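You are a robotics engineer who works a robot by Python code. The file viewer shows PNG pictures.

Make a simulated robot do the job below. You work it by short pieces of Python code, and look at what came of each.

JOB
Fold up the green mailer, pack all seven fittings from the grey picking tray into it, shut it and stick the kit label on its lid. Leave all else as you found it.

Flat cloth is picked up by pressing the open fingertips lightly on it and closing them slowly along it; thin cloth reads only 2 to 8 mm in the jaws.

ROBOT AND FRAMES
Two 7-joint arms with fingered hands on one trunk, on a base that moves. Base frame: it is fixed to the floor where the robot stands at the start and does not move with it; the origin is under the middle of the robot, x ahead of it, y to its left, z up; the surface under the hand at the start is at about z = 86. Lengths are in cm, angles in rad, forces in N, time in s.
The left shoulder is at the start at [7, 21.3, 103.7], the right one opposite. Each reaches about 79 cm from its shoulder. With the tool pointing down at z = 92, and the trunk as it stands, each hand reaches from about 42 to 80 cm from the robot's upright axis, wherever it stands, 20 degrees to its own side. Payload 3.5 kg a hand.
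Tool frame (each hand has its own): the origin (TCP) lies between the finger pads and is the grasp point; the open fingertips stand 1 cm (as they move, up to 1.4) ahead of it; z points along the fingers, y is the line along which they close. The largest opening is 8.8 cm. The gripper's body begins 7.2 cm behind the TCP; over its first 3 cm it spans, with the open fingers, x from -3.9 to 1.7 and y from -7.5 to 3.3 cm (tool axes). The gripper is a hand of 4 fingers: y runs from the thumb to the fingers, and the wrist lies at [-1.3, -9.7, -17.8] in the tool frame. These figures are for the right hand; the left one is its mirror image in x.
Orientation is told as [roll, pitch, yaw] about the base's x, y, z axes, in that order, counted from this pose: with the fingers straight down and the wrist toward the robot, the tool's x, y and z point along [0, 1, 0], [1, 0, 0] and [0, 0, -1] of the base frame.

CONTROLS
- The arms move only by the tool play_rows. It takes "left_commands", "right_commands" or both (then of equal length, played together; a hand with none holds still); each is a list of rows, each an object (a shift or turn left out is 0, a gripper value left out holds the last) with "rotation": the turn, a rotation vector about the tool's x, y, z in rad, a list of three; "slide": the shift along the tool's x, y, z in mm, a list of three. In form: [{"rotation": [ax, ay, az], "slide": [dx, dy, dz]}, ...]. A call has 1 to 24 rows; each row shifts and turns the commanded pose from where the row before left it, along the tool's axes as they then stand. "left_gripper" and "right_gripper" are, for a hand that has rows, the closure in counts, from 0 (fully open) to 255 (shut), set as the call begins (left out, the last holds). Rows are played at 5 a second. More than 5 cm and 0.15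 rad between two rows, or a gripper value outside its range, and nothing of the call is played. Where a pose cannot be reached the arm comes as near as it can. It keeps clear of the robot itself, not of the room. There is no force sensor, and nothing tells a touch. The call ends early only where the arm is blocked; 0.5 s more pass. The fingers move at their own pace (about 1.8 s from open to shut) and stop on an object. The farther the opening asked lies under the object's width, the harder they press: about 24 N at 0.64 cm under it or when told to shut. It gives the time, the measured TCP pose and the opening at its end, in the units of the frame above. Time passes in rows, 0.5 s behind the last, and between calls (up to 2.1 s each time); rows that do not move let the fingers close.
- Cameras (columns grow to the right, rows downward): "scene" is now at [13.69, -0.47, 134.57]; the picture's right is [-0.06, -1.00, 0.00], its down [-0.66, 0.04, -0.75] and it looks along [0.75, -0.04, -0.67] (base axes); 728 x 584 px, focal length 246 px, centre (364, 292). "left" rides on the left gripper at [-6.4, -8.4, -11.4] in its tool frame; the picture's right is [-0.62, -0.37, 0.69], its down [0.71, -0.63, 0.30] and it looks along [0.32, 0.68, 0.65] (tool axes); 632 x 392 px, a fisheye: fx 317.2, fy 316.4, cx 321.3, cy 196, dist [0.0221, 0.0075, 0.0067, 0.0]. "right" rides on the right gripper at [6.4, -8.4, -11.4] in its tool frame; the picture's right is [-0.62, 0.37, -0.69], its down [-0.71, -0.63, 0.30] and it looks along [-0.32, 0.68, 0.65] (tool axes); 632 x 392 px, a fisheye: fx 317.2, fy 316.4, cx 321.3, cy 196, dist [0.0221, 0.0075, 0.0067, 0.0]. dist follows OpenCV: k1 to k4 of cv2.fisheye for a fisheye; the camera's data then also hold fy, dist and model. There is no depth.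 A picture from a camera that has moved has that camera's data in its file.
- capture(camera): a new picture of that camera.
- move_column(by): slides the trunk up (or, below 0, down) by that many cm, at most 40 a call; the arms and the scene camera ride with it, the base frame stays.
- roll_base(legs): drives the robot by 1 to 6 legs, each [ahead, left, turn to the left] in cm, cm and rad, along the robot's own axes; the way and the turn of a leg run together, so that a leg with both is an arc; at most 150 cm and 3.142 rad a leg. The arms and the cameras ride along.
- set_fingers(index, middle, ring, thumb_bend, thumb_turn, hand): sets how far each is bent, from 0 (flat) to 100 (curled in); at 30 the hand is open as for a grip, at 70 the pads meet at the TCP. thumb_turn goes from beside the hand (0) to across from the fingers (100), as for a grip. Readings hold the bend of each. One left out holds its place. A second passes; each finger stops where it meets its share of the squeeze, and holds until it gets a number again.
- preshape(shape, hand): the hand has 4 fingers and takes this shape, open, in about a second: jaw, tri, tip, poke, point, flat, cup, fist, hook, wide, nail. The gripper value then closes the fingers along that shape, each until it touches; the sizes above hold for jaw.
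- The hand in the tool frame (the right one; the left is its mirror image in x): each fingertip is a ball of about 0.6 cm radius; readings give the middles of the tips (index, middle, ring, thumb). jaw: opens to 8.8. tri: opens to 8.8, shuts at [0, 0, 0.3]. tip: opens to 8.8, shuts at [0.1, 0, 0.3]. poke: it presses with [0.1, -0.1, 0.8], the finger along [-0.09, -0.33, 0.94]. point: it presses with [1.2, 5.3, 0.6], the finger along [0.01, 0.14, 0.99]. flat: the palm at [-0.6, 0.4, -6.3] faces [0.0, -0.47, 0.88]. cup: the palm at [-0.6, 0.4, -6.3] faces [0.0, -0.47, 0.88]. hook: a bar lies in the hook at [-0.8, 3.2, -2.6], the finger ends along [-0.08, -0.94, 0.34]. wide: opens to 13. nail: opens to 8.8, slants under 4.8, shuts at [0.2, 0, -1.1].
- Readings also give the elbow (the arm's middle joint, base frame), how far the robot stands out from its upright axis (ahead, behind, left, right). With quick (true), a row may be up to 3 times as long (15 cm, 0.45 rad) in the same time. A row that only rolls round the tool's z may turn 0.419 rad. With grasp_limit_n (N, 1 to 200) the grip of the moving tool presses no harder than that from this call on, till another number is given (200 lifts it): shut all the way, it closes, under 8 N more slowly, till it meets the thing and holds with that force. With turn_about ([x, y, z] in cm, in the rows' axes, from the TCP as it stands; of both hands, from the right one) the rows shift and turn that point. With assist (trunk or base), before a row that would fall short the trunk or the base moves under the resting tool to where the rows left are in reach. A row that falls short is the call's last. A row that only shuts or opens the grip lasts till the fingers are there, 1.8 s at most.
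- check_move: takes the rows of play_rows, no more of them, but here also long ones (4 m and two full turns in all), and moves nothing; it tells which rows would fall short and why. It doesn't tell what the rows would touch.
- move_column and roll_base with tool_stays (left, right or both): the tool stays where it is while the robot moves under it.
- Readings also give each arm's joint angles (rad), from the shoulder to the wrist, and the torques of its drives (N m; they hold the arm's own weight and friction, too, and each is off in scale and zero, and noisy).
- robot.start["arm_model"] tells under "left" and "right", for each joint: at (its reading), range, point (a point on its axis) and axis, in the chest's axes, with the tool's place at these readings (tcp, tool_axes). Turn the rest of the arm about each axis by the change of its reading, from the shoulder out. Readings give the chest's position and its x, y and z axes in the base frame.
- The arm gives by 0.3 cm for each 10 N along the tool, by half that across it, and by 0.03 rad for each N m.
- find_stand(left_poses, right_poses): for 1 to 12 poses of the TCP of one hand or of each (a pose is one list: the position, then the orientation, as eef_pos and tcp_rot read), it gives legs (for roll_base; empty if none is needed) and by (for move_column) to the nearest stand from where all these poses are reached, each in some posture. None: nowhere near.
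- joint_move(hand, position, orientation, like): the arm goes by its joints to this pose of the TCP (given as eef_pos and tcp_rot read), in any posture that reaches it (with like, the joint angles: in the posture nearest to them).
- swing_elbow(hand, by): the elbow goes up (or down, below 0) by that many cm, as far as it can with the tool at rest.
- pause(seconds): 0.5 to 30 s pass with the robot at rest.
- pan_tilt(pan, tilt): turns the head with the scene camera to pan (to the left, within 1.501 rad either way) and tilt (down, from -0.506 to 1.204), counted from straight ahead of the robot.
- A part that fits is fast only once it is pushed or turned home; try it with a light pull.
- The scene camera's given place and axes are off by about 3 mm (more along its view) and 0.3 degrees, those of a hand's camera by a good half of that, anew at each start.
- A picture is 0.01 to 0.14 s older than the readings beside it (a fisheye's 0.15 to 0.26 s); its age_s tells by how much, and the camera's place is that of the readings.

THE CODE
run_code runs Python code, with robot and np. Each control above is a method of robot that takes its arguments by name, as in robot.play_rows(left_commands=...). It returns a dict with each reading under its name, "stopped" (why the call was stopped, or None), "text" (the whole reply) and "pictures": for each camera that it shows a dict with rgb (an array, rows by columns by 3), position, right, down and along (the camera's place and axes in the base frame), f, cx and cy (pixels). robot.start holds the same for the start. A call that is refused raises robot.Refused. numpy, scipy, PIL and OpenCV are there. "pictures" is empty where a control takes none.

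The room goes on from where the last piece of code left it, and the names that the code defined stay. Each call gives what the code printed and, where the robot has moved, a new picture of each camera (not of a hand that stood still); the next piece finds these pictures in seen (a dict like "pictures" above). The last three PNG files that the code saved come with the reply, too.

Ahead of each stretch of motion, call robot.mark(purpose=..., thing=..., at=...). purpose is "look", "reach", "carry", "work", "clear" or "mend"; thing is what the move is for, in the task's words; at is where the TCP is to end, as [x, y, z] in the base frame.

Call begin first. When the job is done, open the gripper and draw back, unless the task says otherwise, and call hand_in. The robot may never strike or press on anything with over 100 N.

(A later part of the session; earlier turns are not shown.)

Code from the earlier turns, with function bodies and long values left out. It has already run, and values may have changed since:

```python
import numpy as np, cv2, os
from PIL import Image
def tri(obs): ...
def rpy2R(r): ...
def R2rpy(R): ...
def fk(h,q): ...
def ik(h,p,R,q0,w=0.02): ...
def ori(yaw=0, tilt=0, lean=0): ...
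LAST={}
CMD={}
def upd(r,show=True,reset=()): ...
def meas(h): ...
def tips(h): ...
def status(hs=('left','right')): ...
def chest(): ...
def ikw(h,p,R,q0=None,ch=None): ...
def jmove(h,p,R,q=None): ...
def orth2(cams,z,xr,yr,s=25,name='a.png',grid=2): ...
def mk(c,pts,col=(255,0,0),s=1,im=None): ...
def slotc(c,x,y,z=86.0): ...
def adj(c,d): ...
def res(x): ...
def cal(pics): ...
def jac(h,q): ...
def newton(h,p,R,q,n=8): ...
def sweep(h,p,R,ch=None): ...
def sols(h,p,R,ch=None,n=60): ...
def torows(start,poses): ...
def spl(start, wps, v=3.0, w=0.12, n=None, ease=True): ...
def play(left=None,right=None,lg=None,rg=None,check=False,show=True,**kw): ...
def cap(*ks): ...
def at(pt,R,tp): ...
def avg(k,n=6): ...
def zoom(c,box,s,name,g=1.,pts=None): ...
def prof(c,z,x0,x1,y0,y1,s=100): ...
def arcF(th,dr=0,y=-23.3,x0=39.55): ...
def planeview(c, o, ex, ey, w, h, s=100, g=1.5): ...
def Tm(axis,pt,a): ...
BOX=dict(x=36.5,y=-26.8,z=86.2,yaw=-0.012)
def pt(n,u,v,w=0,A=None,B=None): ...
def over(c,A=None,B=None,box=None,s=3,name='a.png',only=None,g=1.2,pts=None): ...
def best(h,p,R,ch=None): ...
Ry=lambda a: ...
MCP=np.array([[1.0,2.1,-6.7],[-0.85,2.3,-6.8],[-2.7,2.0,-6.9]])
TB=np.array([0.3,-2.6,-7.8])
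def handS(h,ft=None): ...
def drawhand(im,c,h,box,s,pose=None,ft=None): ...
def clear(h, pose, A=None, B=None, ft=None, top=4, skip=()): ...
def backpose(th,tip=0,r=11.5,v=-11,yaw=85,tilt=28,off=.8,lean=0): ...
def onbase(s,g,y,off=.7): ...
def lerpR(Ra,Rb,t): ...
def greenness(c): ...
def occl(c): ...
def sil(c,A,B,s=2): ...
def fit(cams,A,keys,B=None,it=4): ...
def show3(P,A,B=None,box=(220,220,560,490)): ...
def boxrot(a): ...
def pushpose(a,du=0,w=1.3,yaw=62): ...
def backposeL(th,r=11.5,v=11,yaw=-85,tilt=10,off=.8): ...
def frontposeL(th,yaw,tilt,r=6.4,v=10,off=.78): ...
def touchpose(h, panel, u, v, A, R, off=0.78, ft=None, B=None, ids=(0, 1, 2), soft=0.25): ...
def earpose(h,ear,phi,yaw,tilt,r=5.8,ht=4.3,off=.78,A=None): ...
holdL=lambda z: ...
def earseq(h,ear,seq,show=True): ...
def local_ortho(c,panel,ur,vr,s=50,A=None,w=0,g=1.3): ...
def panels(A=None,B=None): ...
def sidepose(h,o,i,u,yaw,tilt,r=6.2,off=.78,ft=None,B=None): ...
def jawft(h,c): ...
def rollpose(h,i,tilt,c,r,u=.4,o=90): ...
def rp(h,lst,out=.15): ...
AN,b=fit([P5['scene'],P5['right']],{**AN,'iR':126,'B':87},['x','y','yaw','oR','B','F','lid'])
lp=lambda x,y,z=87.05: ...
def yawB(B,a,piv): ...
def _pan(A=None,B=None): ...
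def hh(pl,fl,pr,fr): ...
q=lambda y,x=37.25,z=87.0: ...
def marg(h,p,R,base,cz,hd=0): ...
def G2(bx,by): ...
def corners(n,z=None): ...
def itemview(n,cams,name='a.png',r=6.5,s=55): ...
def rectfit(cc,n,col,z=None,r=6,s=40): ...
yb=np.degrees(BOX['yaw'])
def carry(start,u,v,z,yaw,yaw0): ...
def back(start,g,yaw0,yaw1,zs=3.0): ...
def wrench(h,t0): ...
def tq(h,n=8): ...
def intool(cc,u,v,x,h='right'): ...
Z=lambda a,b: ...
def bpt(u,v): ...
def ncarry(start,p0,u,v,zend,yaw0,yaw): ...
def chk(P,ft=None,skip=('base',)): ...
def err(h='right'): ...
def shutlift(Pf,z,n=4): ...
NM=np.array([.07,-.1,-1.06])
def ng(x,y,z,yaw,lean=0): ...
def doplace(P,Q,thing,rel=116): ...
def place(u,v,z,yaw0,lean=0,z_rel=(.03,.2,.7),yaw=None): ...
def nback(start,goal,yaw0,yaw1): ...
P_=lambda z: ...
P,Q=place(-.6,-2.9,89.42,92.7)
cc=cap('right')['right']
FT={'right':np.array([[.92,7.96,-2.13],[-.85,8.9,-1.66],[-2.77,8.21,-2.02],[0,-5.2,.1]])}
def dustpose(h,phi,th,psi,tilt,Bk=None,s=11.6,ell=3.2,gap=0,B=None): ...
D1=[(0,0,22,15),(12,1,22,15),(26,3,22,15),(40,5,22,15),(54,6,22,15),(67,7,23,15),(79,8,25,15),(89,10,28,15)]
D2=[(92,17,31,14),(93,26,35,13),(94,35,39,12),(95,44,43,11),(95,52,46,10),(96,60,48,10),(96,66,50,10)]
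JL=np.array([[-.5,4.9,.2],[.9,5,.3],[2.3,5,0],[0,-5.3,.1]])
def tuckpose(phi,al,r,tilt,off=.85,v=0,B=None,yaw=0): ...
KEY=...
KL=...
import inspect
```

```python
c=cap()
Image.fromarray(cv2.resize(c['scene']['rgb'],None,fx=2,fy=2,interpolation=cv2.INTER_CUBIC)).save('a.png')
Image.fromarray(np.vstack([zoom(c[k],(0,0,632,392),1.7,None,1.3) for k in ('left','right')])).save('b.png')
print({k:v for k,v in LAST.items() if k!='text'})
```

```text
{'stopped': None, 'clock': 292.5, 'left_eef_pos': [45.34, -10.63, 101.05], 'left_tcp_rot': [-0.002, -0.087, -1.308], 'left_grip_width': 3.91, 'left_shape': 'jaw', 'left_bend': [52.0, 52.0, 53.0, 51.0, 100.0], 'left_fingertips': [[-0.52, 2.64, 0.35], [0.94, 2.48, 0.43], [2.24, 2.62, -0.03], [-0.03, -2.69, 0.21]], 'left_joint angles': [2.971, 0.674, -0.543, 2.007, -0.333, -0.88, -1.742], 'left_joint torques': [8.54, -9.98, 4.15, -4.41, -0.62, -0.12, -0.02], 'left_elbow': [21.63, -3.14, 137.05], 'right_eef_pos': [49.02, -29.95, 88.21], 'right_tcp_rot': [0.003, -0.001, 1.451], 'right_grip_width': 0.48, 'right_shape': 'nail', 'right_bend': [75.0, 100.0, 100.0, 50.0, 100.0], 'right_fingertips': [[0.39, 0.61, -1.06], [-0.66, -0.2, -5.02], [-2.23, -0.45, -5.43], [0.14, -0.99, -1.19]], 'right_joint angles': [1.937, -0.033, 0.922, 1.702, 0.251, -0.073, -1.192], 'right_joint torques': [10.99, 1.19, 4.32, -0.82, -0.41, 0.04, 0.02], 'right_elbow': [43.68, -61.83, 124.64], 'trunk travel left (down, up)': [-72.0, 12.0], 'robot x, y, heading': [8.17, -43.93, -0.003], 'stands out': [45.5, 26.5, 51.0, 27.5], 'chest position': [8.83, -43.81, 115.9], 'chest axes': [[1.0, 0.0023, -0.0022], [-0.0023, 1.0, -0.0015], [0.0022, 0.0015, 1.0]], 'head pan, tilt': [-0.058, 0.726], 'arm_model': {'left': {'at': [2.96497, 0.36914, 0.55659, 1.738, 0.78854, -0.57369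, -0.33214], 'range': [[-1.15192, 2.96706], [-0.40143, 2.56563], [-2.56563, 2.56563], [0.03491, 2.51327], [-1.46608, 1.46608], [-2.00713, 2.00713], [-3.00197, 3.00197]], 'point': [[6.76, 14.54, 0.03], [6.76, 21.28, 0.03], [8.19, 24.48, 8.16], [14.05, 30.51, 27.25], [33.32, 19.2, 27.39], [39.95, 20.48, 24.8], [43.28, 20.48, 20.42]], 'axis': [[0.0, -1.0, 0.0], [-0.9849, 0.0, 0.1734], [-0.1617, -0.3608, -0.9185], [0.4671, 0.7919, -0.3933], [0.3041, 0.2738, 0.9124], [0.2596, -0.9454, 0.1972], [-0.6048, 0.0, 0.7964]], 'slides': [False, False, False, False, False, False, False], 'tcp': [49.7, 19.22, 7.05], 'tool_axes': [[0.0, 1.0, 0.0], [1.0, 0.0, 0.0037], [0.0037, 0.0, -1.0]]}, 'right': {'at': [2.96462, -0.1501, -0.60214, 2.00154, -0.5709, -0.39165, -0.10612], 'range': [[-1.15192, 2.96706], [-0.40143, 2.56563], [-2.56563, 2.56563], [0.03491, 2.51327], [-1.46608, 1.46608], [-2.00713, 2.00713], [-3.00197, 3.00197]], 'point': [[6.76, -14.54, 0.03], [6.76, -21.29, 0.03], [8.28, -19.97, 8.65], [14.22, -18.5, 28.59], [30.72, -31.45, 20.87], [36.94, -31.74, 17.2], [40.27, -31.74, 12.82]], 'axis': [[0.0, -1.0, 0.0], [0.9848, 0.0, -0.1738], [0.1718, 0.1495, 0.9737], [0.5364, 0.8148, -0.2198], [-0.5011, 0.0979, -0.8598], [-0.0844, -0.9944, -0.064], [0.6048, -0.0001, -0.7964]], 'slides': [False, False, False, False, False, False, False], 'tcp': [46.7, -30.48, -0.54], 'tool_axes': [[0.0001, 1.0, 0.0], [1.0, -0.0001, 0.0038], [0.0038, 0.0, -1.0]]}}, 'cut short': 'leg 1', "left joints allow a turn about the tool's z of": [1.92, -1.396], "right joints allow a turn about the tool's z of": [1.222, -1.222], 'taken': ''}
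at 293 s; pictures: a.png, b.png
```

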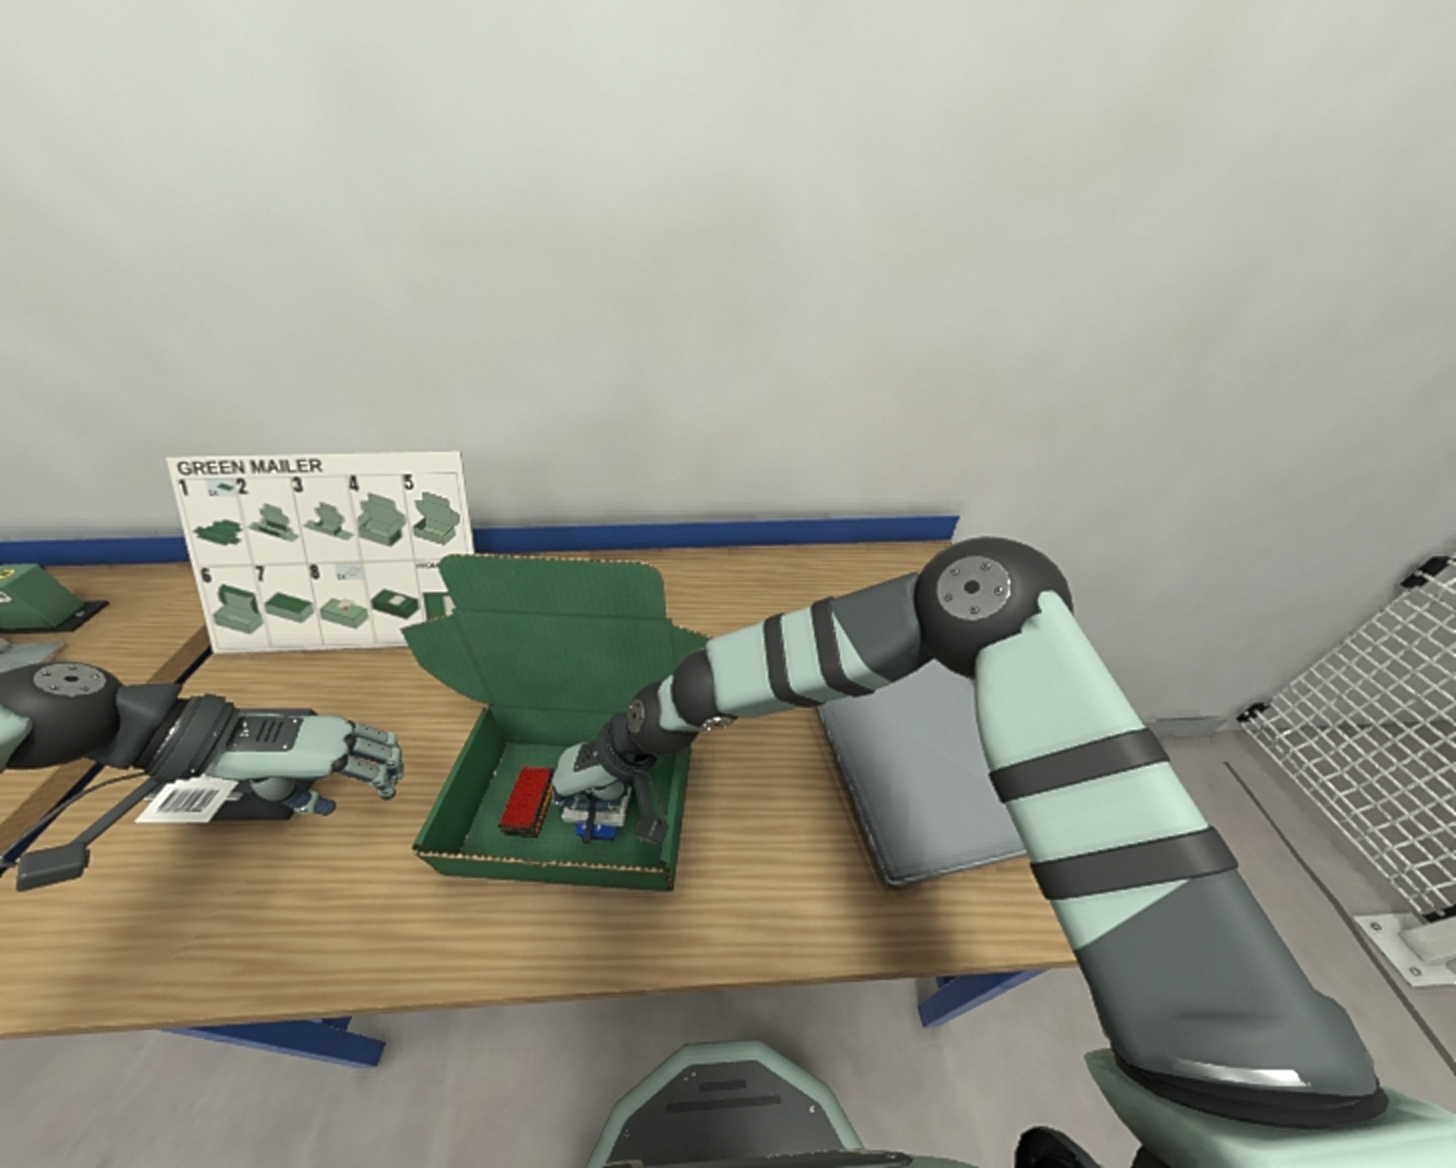

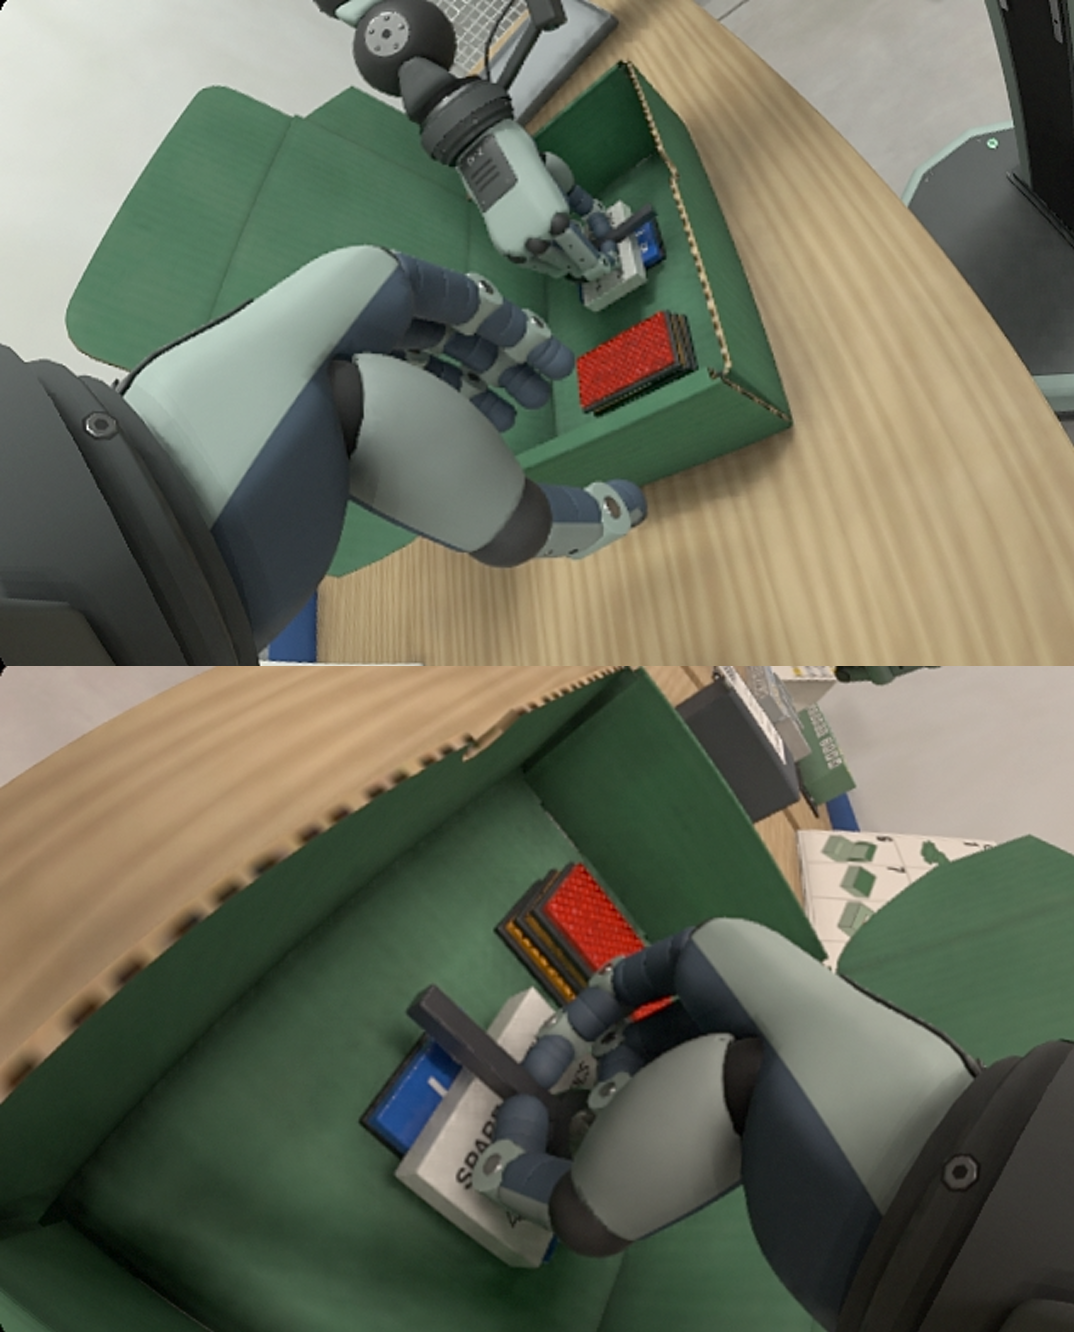

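```python
for h in ('left','right'):
    for d in (D1[0],D1[3],D1[-1],D2[2],D2[-1]):
        P,A=dustpose(h,*d)
        print(h,d,P[0].round(1),'tip',(P[0]+P[1]@FT[h][0]).round(1),'wrist',(P[0]+P[1]@np.array([-1.3 if h=='right' else 1.3,-9.7,-17.8])).round(1),[marg(h,P[0],P[1],b,cz) for b,cz in (((-7,-30),115.7),((-7,-30),126.7),((8.2,-43.9),115.7))])
print(panels(AN)['dR'][1].round(1));print(panels(AN)['dL'][1].round(1));print(panels(AN)['tuck'][1].round(1))
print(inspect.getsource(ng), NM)
```

```text
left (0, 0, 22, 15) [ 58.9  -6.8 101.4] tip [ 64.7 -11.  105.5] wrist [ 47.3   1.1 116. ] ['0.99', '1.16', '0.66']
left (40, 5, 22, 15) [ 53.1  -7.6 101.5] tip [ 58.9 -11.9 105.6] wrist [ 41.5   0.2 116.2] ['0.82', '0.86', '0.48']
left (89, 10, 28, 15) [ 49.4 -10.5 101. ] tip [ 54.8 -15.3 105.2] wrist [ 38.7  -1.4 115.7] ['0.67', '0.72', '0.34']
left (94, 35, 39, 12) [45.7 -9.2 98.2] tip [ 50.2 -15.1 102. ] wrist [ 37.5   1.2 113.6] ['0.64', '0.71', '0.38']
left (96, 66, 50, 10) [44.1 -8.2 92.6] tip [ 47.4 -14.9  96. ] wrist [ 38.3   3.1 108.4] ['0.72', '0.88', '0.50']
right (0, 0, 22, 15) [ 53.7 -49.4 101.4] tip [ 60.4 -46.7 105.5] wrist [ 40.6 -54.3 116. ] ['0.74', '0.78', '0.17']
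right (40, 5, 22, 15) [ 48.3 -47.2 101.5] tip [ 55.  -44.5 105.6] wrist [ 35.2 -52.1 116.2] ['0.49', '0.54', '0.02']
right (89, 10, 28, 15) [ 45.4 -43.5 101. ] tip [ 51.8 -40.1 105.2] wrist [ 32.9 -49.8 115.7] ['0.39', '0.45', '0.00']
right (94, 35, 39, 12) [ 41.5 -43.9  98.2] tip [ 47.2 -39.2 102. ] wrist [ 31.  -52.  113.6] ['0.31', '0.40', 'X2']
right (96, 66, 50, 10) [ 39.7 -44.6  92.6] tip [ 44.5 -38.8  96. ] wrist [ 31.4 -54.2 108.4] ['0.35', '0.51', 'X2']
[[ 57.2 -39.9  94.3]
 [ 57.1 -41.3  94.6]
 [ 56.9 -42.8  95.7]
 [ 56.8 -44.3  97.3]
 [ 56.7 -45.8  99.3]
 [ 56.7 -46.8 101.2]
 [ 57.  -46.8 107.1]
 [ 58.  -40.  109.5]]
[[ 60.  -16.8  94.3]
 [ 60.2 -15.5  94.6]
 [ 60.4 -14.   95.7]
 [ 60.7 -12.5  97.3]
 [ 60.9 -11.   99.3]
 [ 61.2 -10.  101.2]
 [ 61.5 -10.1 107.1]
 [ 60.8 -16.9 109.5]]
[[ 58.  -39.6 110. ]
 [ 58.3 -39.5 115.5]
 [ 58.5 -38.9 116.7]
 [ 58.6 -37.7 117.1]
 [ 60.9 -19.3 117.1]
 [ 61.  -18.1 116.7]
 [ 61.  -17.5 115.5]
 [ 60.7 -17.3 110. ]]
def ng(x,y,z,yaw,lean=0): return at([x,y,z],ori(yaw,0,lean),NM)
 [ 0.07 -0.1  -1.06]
at 293 s; pictures: none, as the robot has not moved
```

```python
s=Q[-1]
W=[(s[0]+[-.2,-.2,3.5],ori(83)),(np.array([48.3,-33,98.]),ori(78,1)),(np.array([49.,-42,101.5]),ori(60,5)),(np.array([51,-54,102.5]),ori(40,8))]
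P=Q+spl(s,W,v=4.2,w=.13)
chk(P[4:],ft=jawft('right',170));print([marg('right',p,R,(8.2,-43.9),115.7) for p,R in P[3::2]])
play(right=P,check=True)
```

```text
9 ['ring/dR+:2.7', 'ring/dR+:3.3']
['0.51', '0.60', '0.46', '0.28', '0.19']
every row is in reach
right fingertips at the last pose, as now bent (base frame): [[50.9, -53.3, 103.5], [50.5, -55.0, 107.3], [51.3, -56.3, 107.8], [49.8, -54.4, 103.4]]
at 293 s; pictures: scene
```

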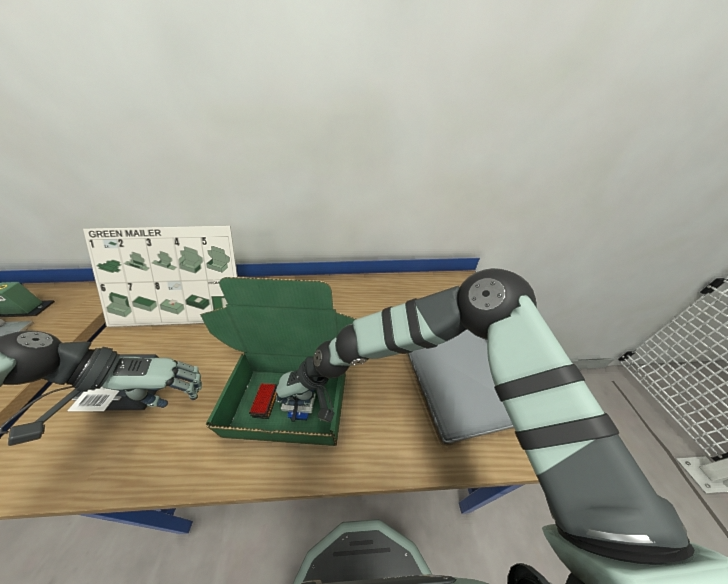

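```python
robot.mark(purpose='clear',thing='key (seventh fitting)',at=[51,-54,102.5])
play(right=[Q[0]]+P,rg=170,grasp_limit_n=15)
c=cap();zoom(c['scene'],(180,260,380,460),5,'a.png',1.3)
zoom(c['left'],(250,60,520,330),4,'b.png',1.3)
```

```text
["right joints allow a turn about the tool's z of: [4.189, -2.793]"]
right [ 50.72 -53.84 102.49] [0.001, -0.138, 0.701] err [-0.28  0.16 -0.01] [-0.     0.002  0.003] w 2.96 nail [67.0, 93.0, 95.0, 49.0, 100.0]
   tips [[52.13, -52.48, 103.77], [50.53, -54.91, 106.34], [51.16, -56.2, 106.98], [48.93, -55.25, 103.41]] q [2.487, 0.819, 0.846, 2.393, 0.592, 0.164, -0.759] el [30.14, -85.23, 131.66]
at 297 s; pictures: scene, right, a.png, b.png
```

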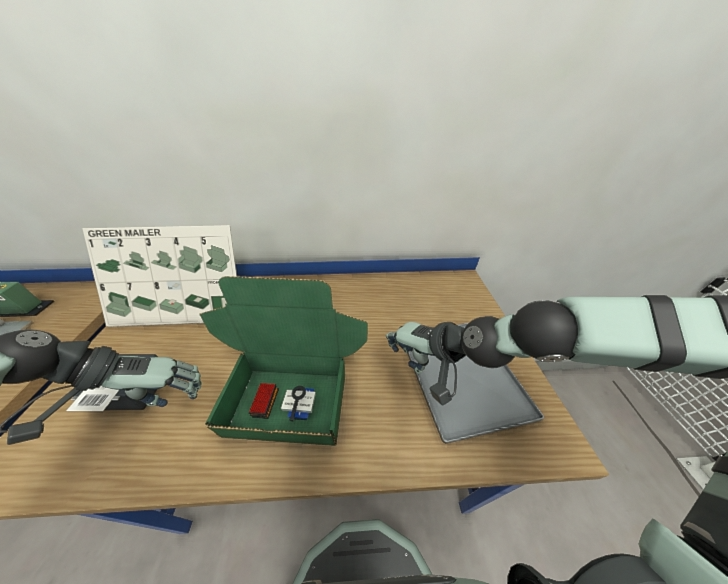

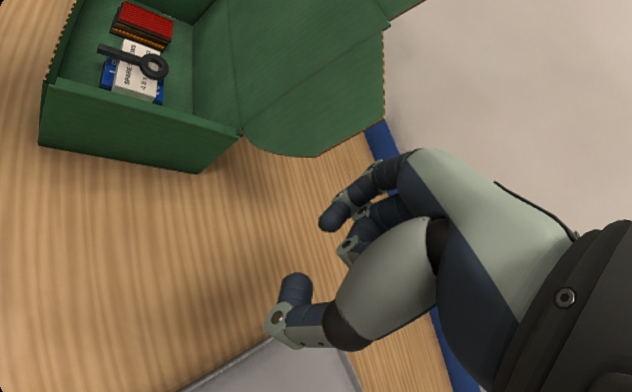

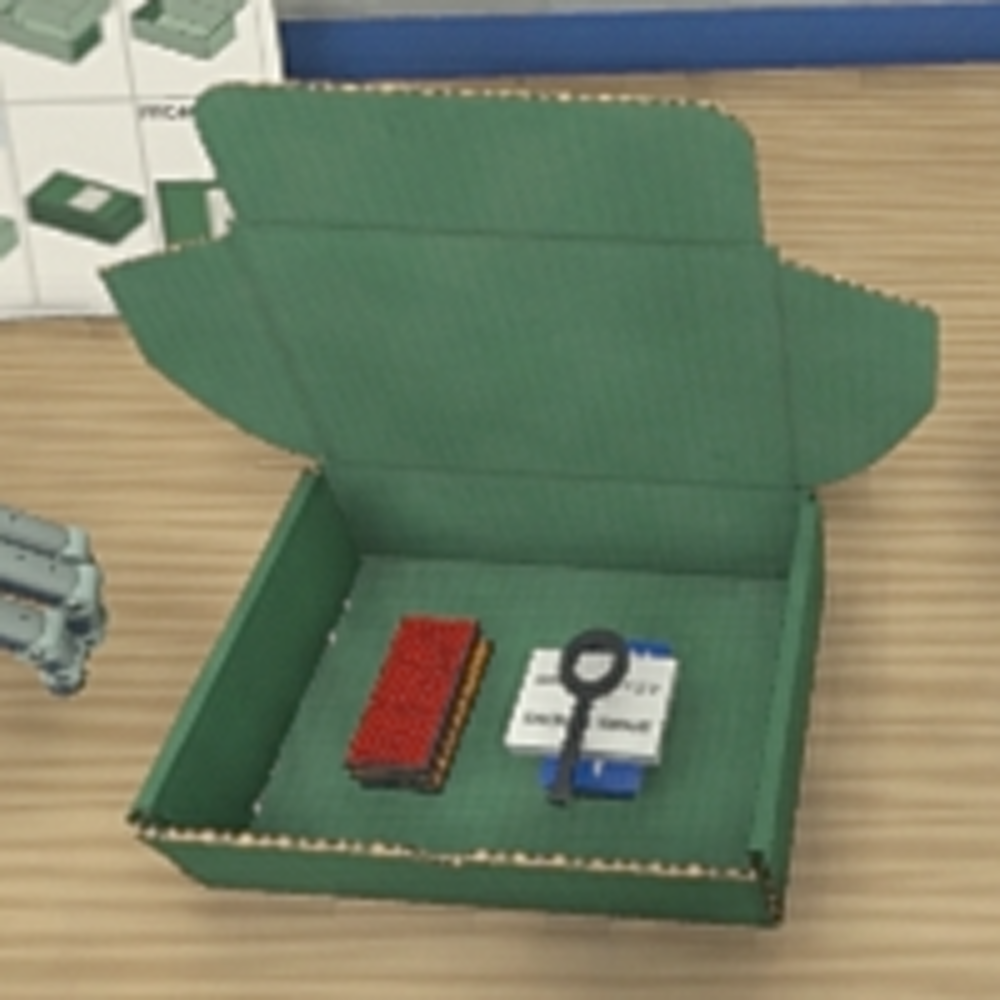

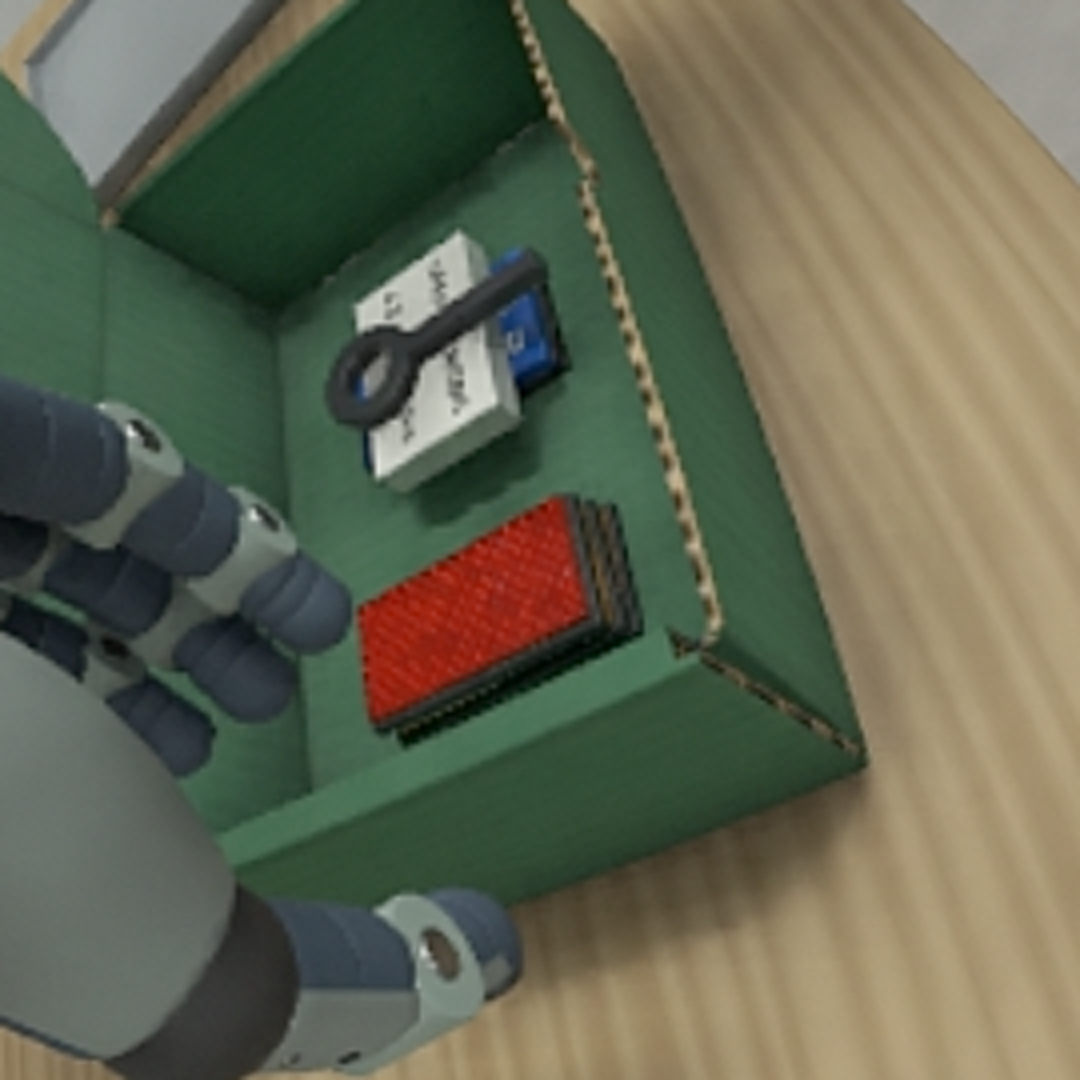

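```python
robot.mark(purpose='reach',thing='dust flaps of the mailer',at=[35.5,-40,102.5])
r=upd(robot.roll_base(legs=[[-15,13.9,0]]),True,reset=('left','right'));print(LAST['robot x, y, heading'],LAST['chest position'])
c=cap();AN,BOX=fit([c['scene'],c['right']],AN,['x','y','yaw','B','dL','dR'],BOX) if False else (AN,BOX)
show3(c,AN,box=(240,200,520,420))
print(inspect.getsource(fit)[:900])
```

```text
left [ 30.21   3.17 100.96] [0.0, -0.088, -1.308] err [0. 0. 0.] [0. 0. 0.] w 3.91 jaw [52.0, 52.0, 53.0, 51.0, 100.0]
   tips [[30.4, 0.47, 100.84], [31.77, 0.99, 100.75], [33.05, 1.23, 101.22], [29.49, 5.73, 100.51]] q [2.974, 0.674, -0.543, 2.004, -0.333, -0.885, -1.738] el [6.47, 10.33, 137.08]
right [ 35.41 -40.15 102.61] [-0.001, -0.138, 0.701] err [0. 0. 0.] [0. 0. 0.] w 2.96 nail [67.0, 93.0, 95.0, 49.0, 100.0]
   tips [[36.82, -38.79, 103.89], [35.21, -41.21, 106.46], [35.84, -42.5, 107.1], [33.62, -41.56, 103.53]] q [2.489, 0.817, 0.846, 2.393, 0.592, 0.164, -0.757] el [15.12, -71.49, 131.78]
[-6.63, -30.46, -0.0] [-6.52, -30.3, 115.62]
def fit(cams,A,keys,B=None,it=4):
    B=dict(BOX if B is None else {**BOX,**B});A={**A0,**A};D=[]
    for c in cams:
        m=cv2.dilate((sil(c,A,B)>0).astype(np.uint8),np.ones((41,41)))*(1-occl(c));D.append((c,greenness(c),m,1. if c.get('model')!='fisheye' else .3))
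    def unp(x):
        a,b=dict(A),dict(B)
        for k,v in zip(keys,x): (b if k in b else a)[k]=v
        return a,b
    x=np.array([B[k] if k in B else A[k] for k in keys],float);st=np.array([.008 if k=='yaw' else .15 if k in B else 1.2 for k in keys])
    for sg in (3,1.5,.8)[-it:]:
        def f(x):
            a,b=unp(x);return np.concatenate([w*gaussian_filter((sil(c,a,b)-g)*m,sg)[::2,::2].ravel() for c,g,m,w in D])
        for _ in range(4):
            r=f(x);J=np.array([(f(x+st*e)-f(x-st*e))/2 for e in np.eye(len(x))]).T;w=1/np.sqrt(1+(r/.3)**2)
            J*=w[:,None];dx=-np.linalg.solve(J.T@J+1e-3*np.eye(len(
at 299 s; pictures: scene, right, left, a.png, b.png
```

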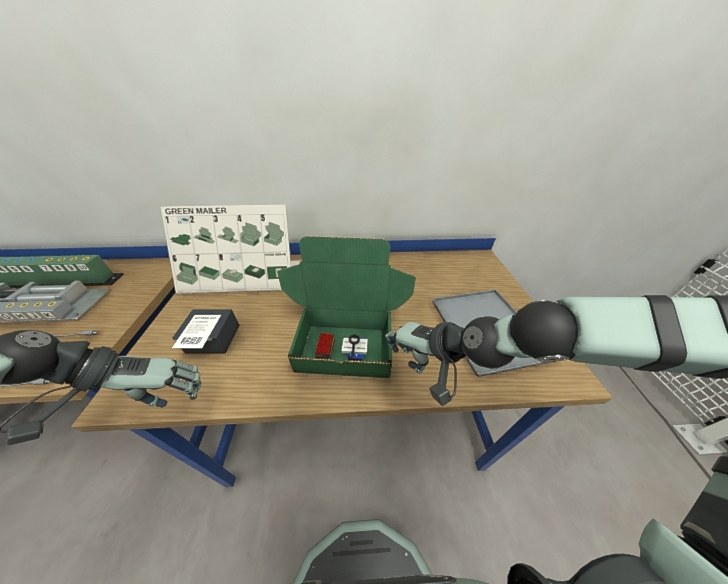

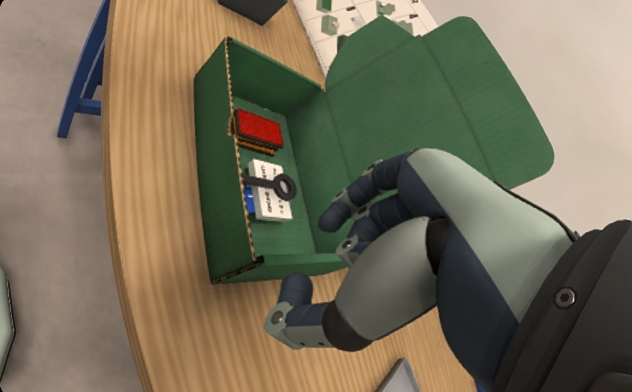

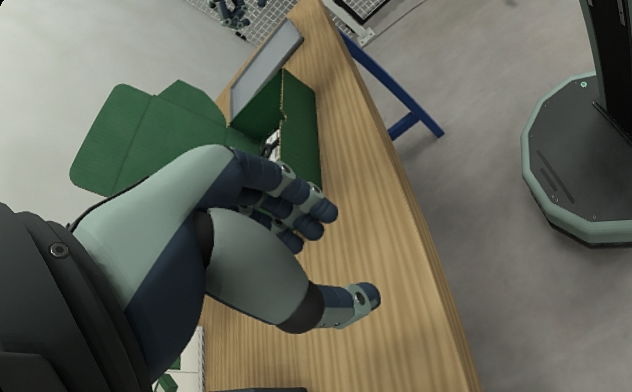

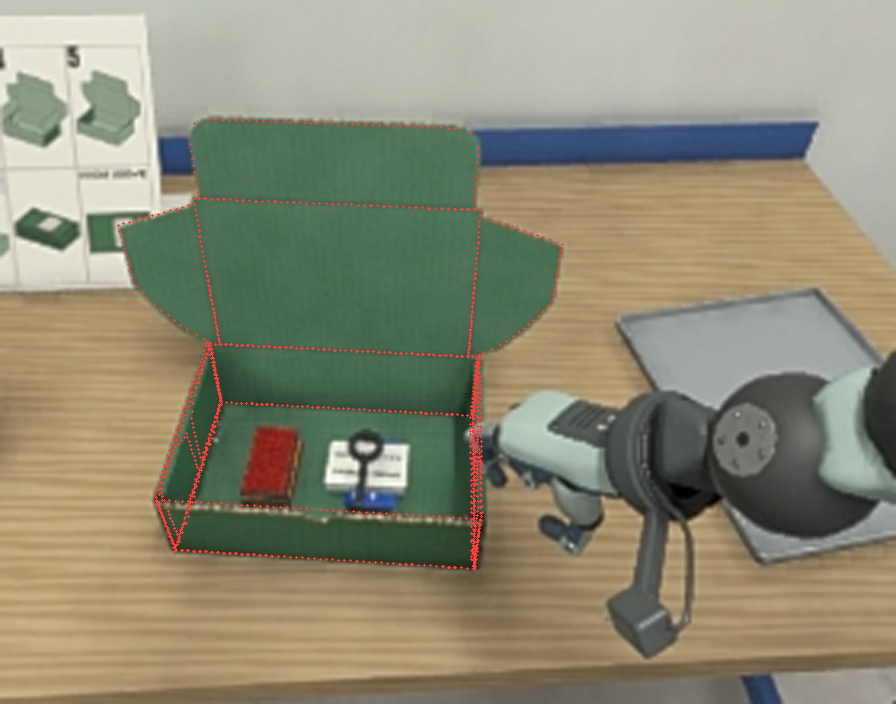

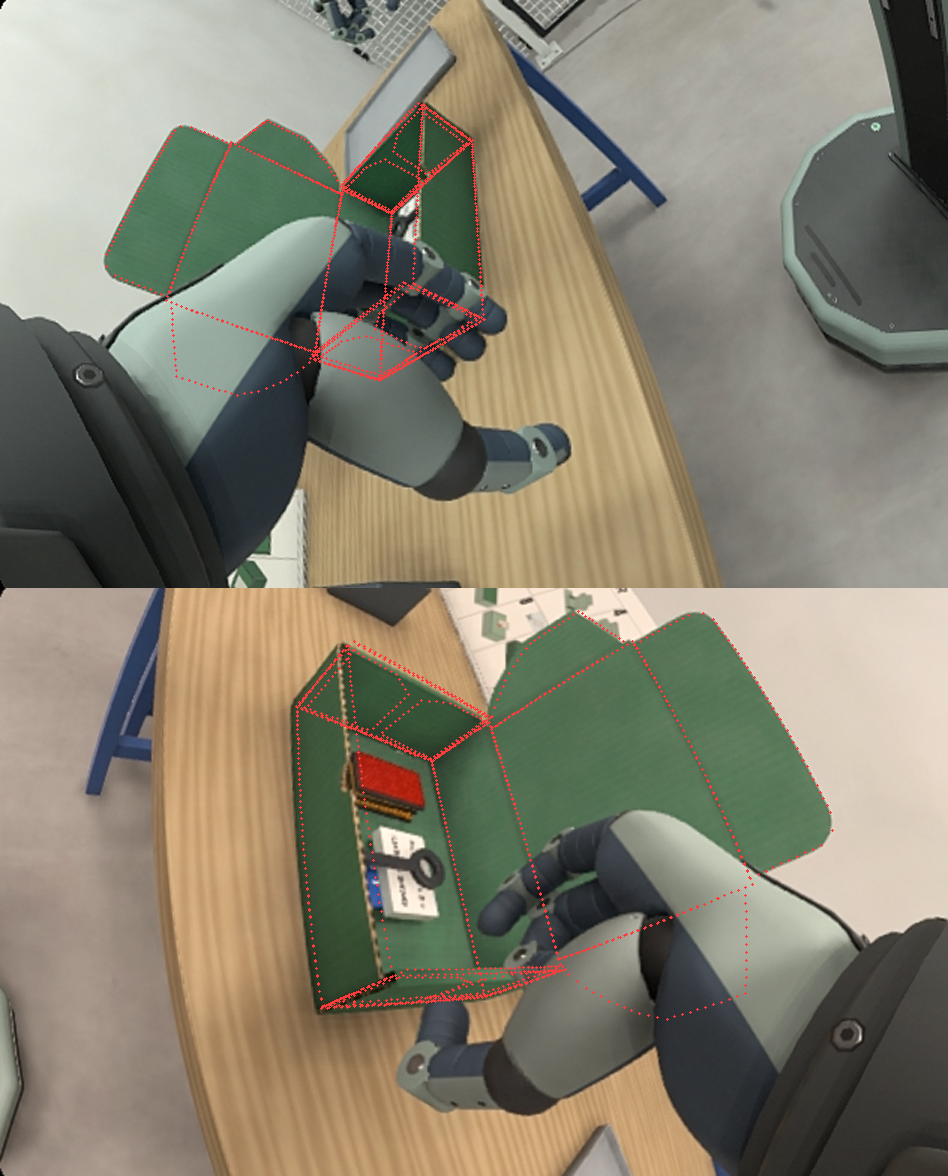

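```python
A_,B_=fit([c['scene'],c['right'],c['left']],AN,['x','y','yaw','B','lid','F'],BOX)
cs=avg('scene',8);LAB0=cs
zoom(cs,(160,295,250,365),12,'a.png',1.2)
zoom(cs,(160,200,300,300),8,'b.png',1.0)
```

```text
{'x': 49.93, 'y': -27.46, 'yaw': -0.111, 'B': 87.1, 'lid': -0.2, 'F': 92.2}
at 299 s; pictures: a.png, b.png
```

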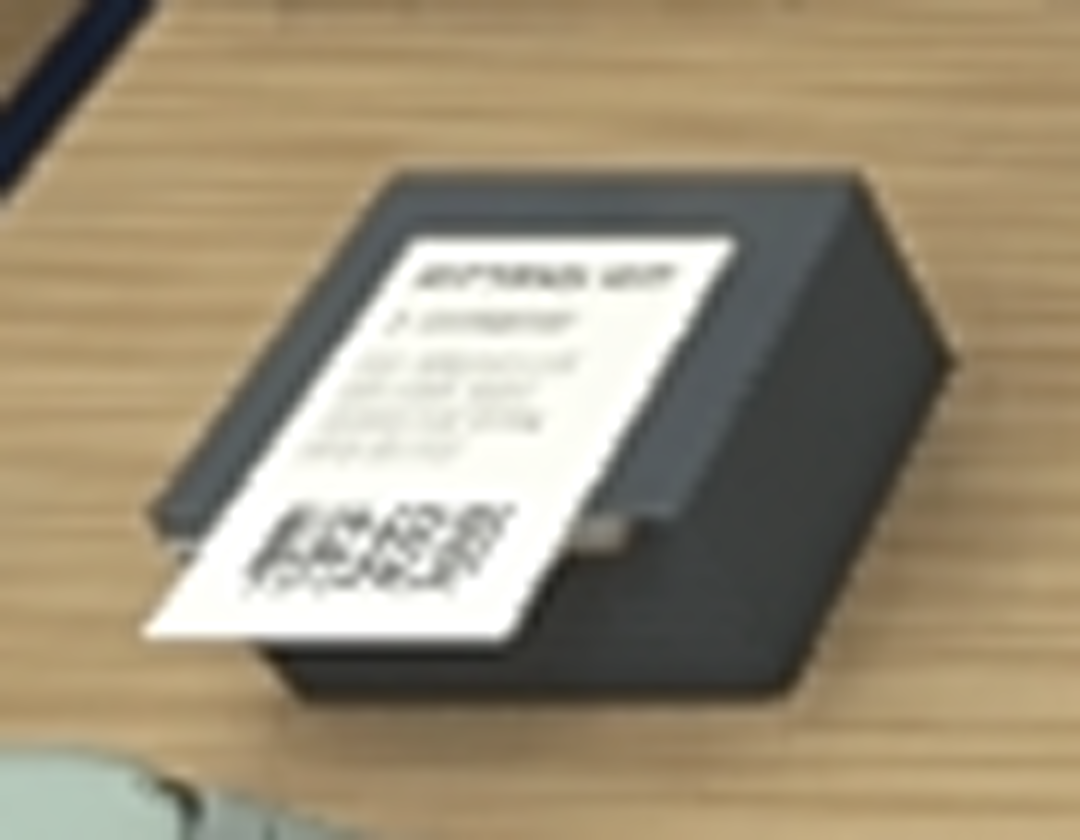

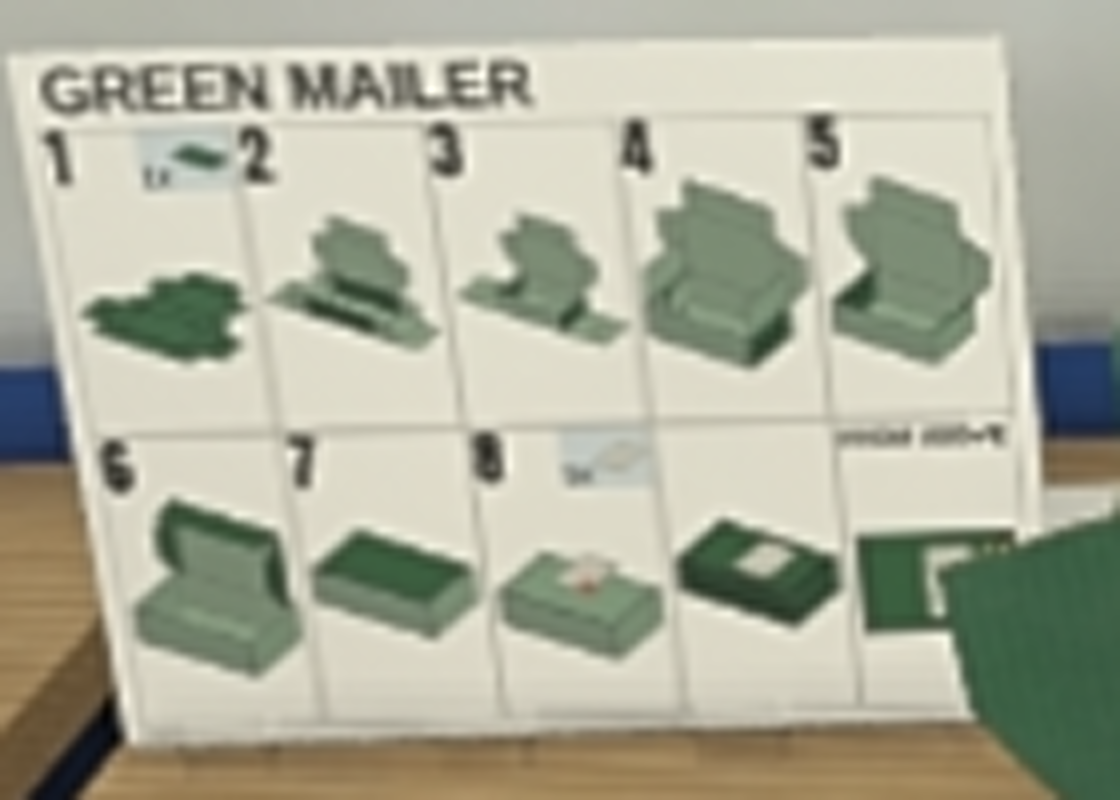

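```python
BOX.update(x=49.96,y=-27.43,yaw=-.114);AN['F']=88
def fdir(h,R):
    d=R@(FT[h][0]-MCP[0]*[1 if h=='right' else -1,1,1]);return d/np.linalg.norm(d)
PP={}
for h in ('left','right'):
    G,A=dustpose(h,*D1[0],gap=1.0);d=fdir(h,G[1]);print(h,d.round(2))
    sg=1 if h=='left' else -1
    W=[(G[0]-d*9+[0,sg*1.0,1.],G[1]),(G[0]-d*4.5+[0,sg*.4,.2],G[1]),G]
    if h=='left': W[0]=(W[0][0],ori(np.degrees(BOX['yaw'])-30,13))
    PP[h]=W
n=max(len(spl(CMD[h],PP[h],v=4,w=.125)) for h in PP)
for h in PP:
    PP[h]=spl(CMD[h],PP[h],v=4,w=.125,n=n)
    for q_ in PP[h]: print(h,q_[0].round(1),clear(h,q_,AN,ft=FT[h],top=2))
play(left=PP['left'],right=PP['right'],check=True)
```

```text
left [ 0.81 -0.43 -0.39]
right [ 0.89  0.24 -0.39]
left [ 33.2   3.1 102.5] middle_tip/oL-:14.5 middle_tip/F-:14.9
left [ 36.3   2.8 103.7] middle_tip/oL-:14.6 middle_tip/iL+:14.9
left [ 39.6   2.4 104.7] middle_tip/oL-:15.4 index_tip/oL-:15.6
left [ 43.1   1.7 105.4] ring_tip/dL+:12.9 middle_tip/dL+:13.1
left [ 46.5   0.7 105.7] middle_tip/dL+:9.5 ring_tip/dL+:9.9
left [ 49.8  -0.3 105.8] middle_tip/dL+:6.5 middle/dL+:7.5
left [ 52.7  -1.5 105.6] middle_tip/dL+:4.7 index_tip/dL+:4.9
left [ 54.9  -3.2 103.7] index_tip/dL+:2.1 index/dL+:2.8
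left [ 57.1  -4.6 102.4] index/dL-:1.2 index_tip/dL-:1.4
left [ 59.1  -5.9 101.3] index/dL-:0.9 middle/dL-:2.7
right [ 36.5 -43.5 103.7] middle_tip/iR-:11.5 middle_tip/oR+:11.5
right [ 37.8 -46.5 104.6] ring_tip/dR+:10.9 middle_tip/dR+:11.6
right [ 39.3 -49.3 105.2] ring_tip/dR+:9.3 middle_tip/dR+:9.5
right [ 41.2 -51.5 105.6] middle_tip/dR+:7.8 ring_tip/dR+:8.4
right [ 43.4 -53.  105.8] middle_tip/dR+:6.7 index_tip/dR+:7.6
right [ 45.6 -53.5 105.8] middle_tip/dR+:6.1 index_tip/dR+:6.2
right [ 47.9 -53.  104.9] index_tip/dR+:4.0 middle_tip/dR+:4.6
right [ 50.1 -51.9 103.3] index_tip/dR+:1.7 index/dR+:2.1
right [ 52.1 -51.1 102.2] index/dR-:1.2 index_tip/dR-:1.5
right [ 54.  -50.4 101.3] index/dR-:0.9 middle/dR-:2.7
every row is in reach
left fingertips at the last pose, as now bent (base frame): [[61.2, -7.8, 101.7], [61.8, -6.5, 101.6], [62.5, -5.3, 102.0], [57.0, -4.9, 100.5]]
right fingertips at the last pose, as now bent (base frame): [[55.8, -49.9, 102.8], [53.0, -51.5, 105.0], [53.0, -53.0, 105.5], [51.9, -51.0, 101.9]]
at 299 s; pictures: scene
```

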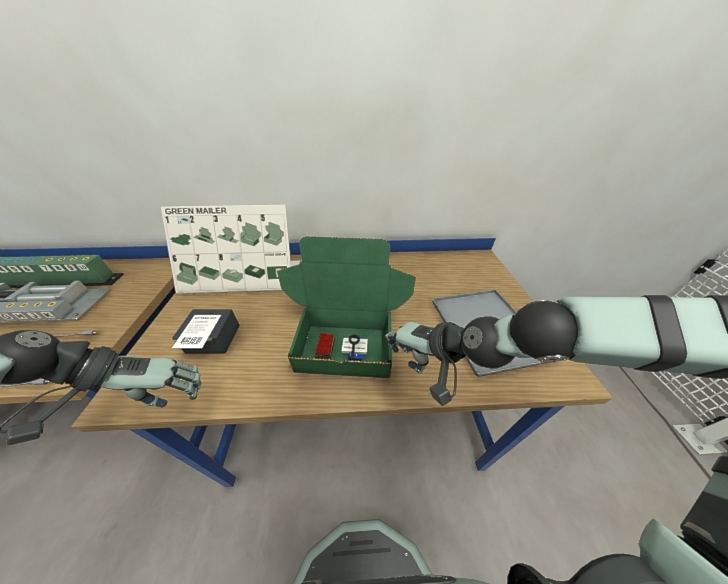

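```python
robot.mark(purpose='reach',thing='dust flaps of the mailer',at=[float(t) for t in PP['right'][-1][0]])
for h in ('left','right'):
    upd(robot.set_fingers(index=0,middle=0,ring=0,thumb_bend=30,thumb_turn=100,hand=h),False);print(h,LAST[h+'_fingertips'],LAST[h+'_bend'])
play(left=PP['left'],right=PP['right'])
T0={h:np.array(LAST[h+'_joint torques']) for h in ('left','right')}
c=cap();show3(c,AN,box=(240,200,480,400))
for h in ('left','right'): print(clear(h,meas(h),AN))
```

```text
left [[-0.83, 6.81, -0.91], [0.83, 7.1, -0.41], [2.72, 6.99, -1.21], [-0.02, -4.97, 0.12]] [14.0, 15.0, 13.0, 26.0, 97.0]
right [[0.58, 3.64, -0.5], [-0.78, 0.37, -2.31], [-2.24, -0.08, -2.86], [0.16, -3.85, 0.06]] [46.0, 81.0, 83.0, 37.0, 100.0]
["left joints allow a turn about the tool's z of: [1.047, -2.094]", "right joints allow a turn about the tool's z of: [2.094, -3.84]"]
left [ 59.17  -6.18 101.07] [0.0, -0.258, -0.502] err [ 0.04 -0.24 -0.27] [ 0.002  0.003 -0.004] w 11.85 fingers [0.0, 0.0, 1.0, 31.0, 99.0]
   tips [[65.09, -10.56, 105.14], [66.9, -9.44, 105.13], [66.96, -7.31, 105.05], [54.97, -3.9, 99.69]] q [2.297, 0.473, 0.152, 1.436, -0.25, -0.208, -0.775] el [22.1, 3.68, 130.73]
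right [ 54.08 -50.59 101.28] [0.001, -0.262, 0.272] err [ 0.04 -0.15 -0.06] [0.001 0.    0.002] w 11.79 fingers [0.0, 22.0, 27.0, 34.0, 99.0]
   tips [[60.74, -47.68, 105.24], [59.93, -49.8, 103.51], [59.66, -51.68, 103.64], [49.46, -51.94, 99.86]] q [2.253, 0.771, 0.761, 1.82, 0.475, 0.222, -0.848] el [19.31, -71.05, 128.12]
index/dL-:0.6 middle/dL-:2.5 index_tip/dL-:3.2 palm/dL+:3.6
index/dR-:1.0 middle/dR-:2.8 index_tip/dR-:3.1 middle_tip/dR-:3.5
at 305 s; pictures: scene, right, left, a.png, b.png
```

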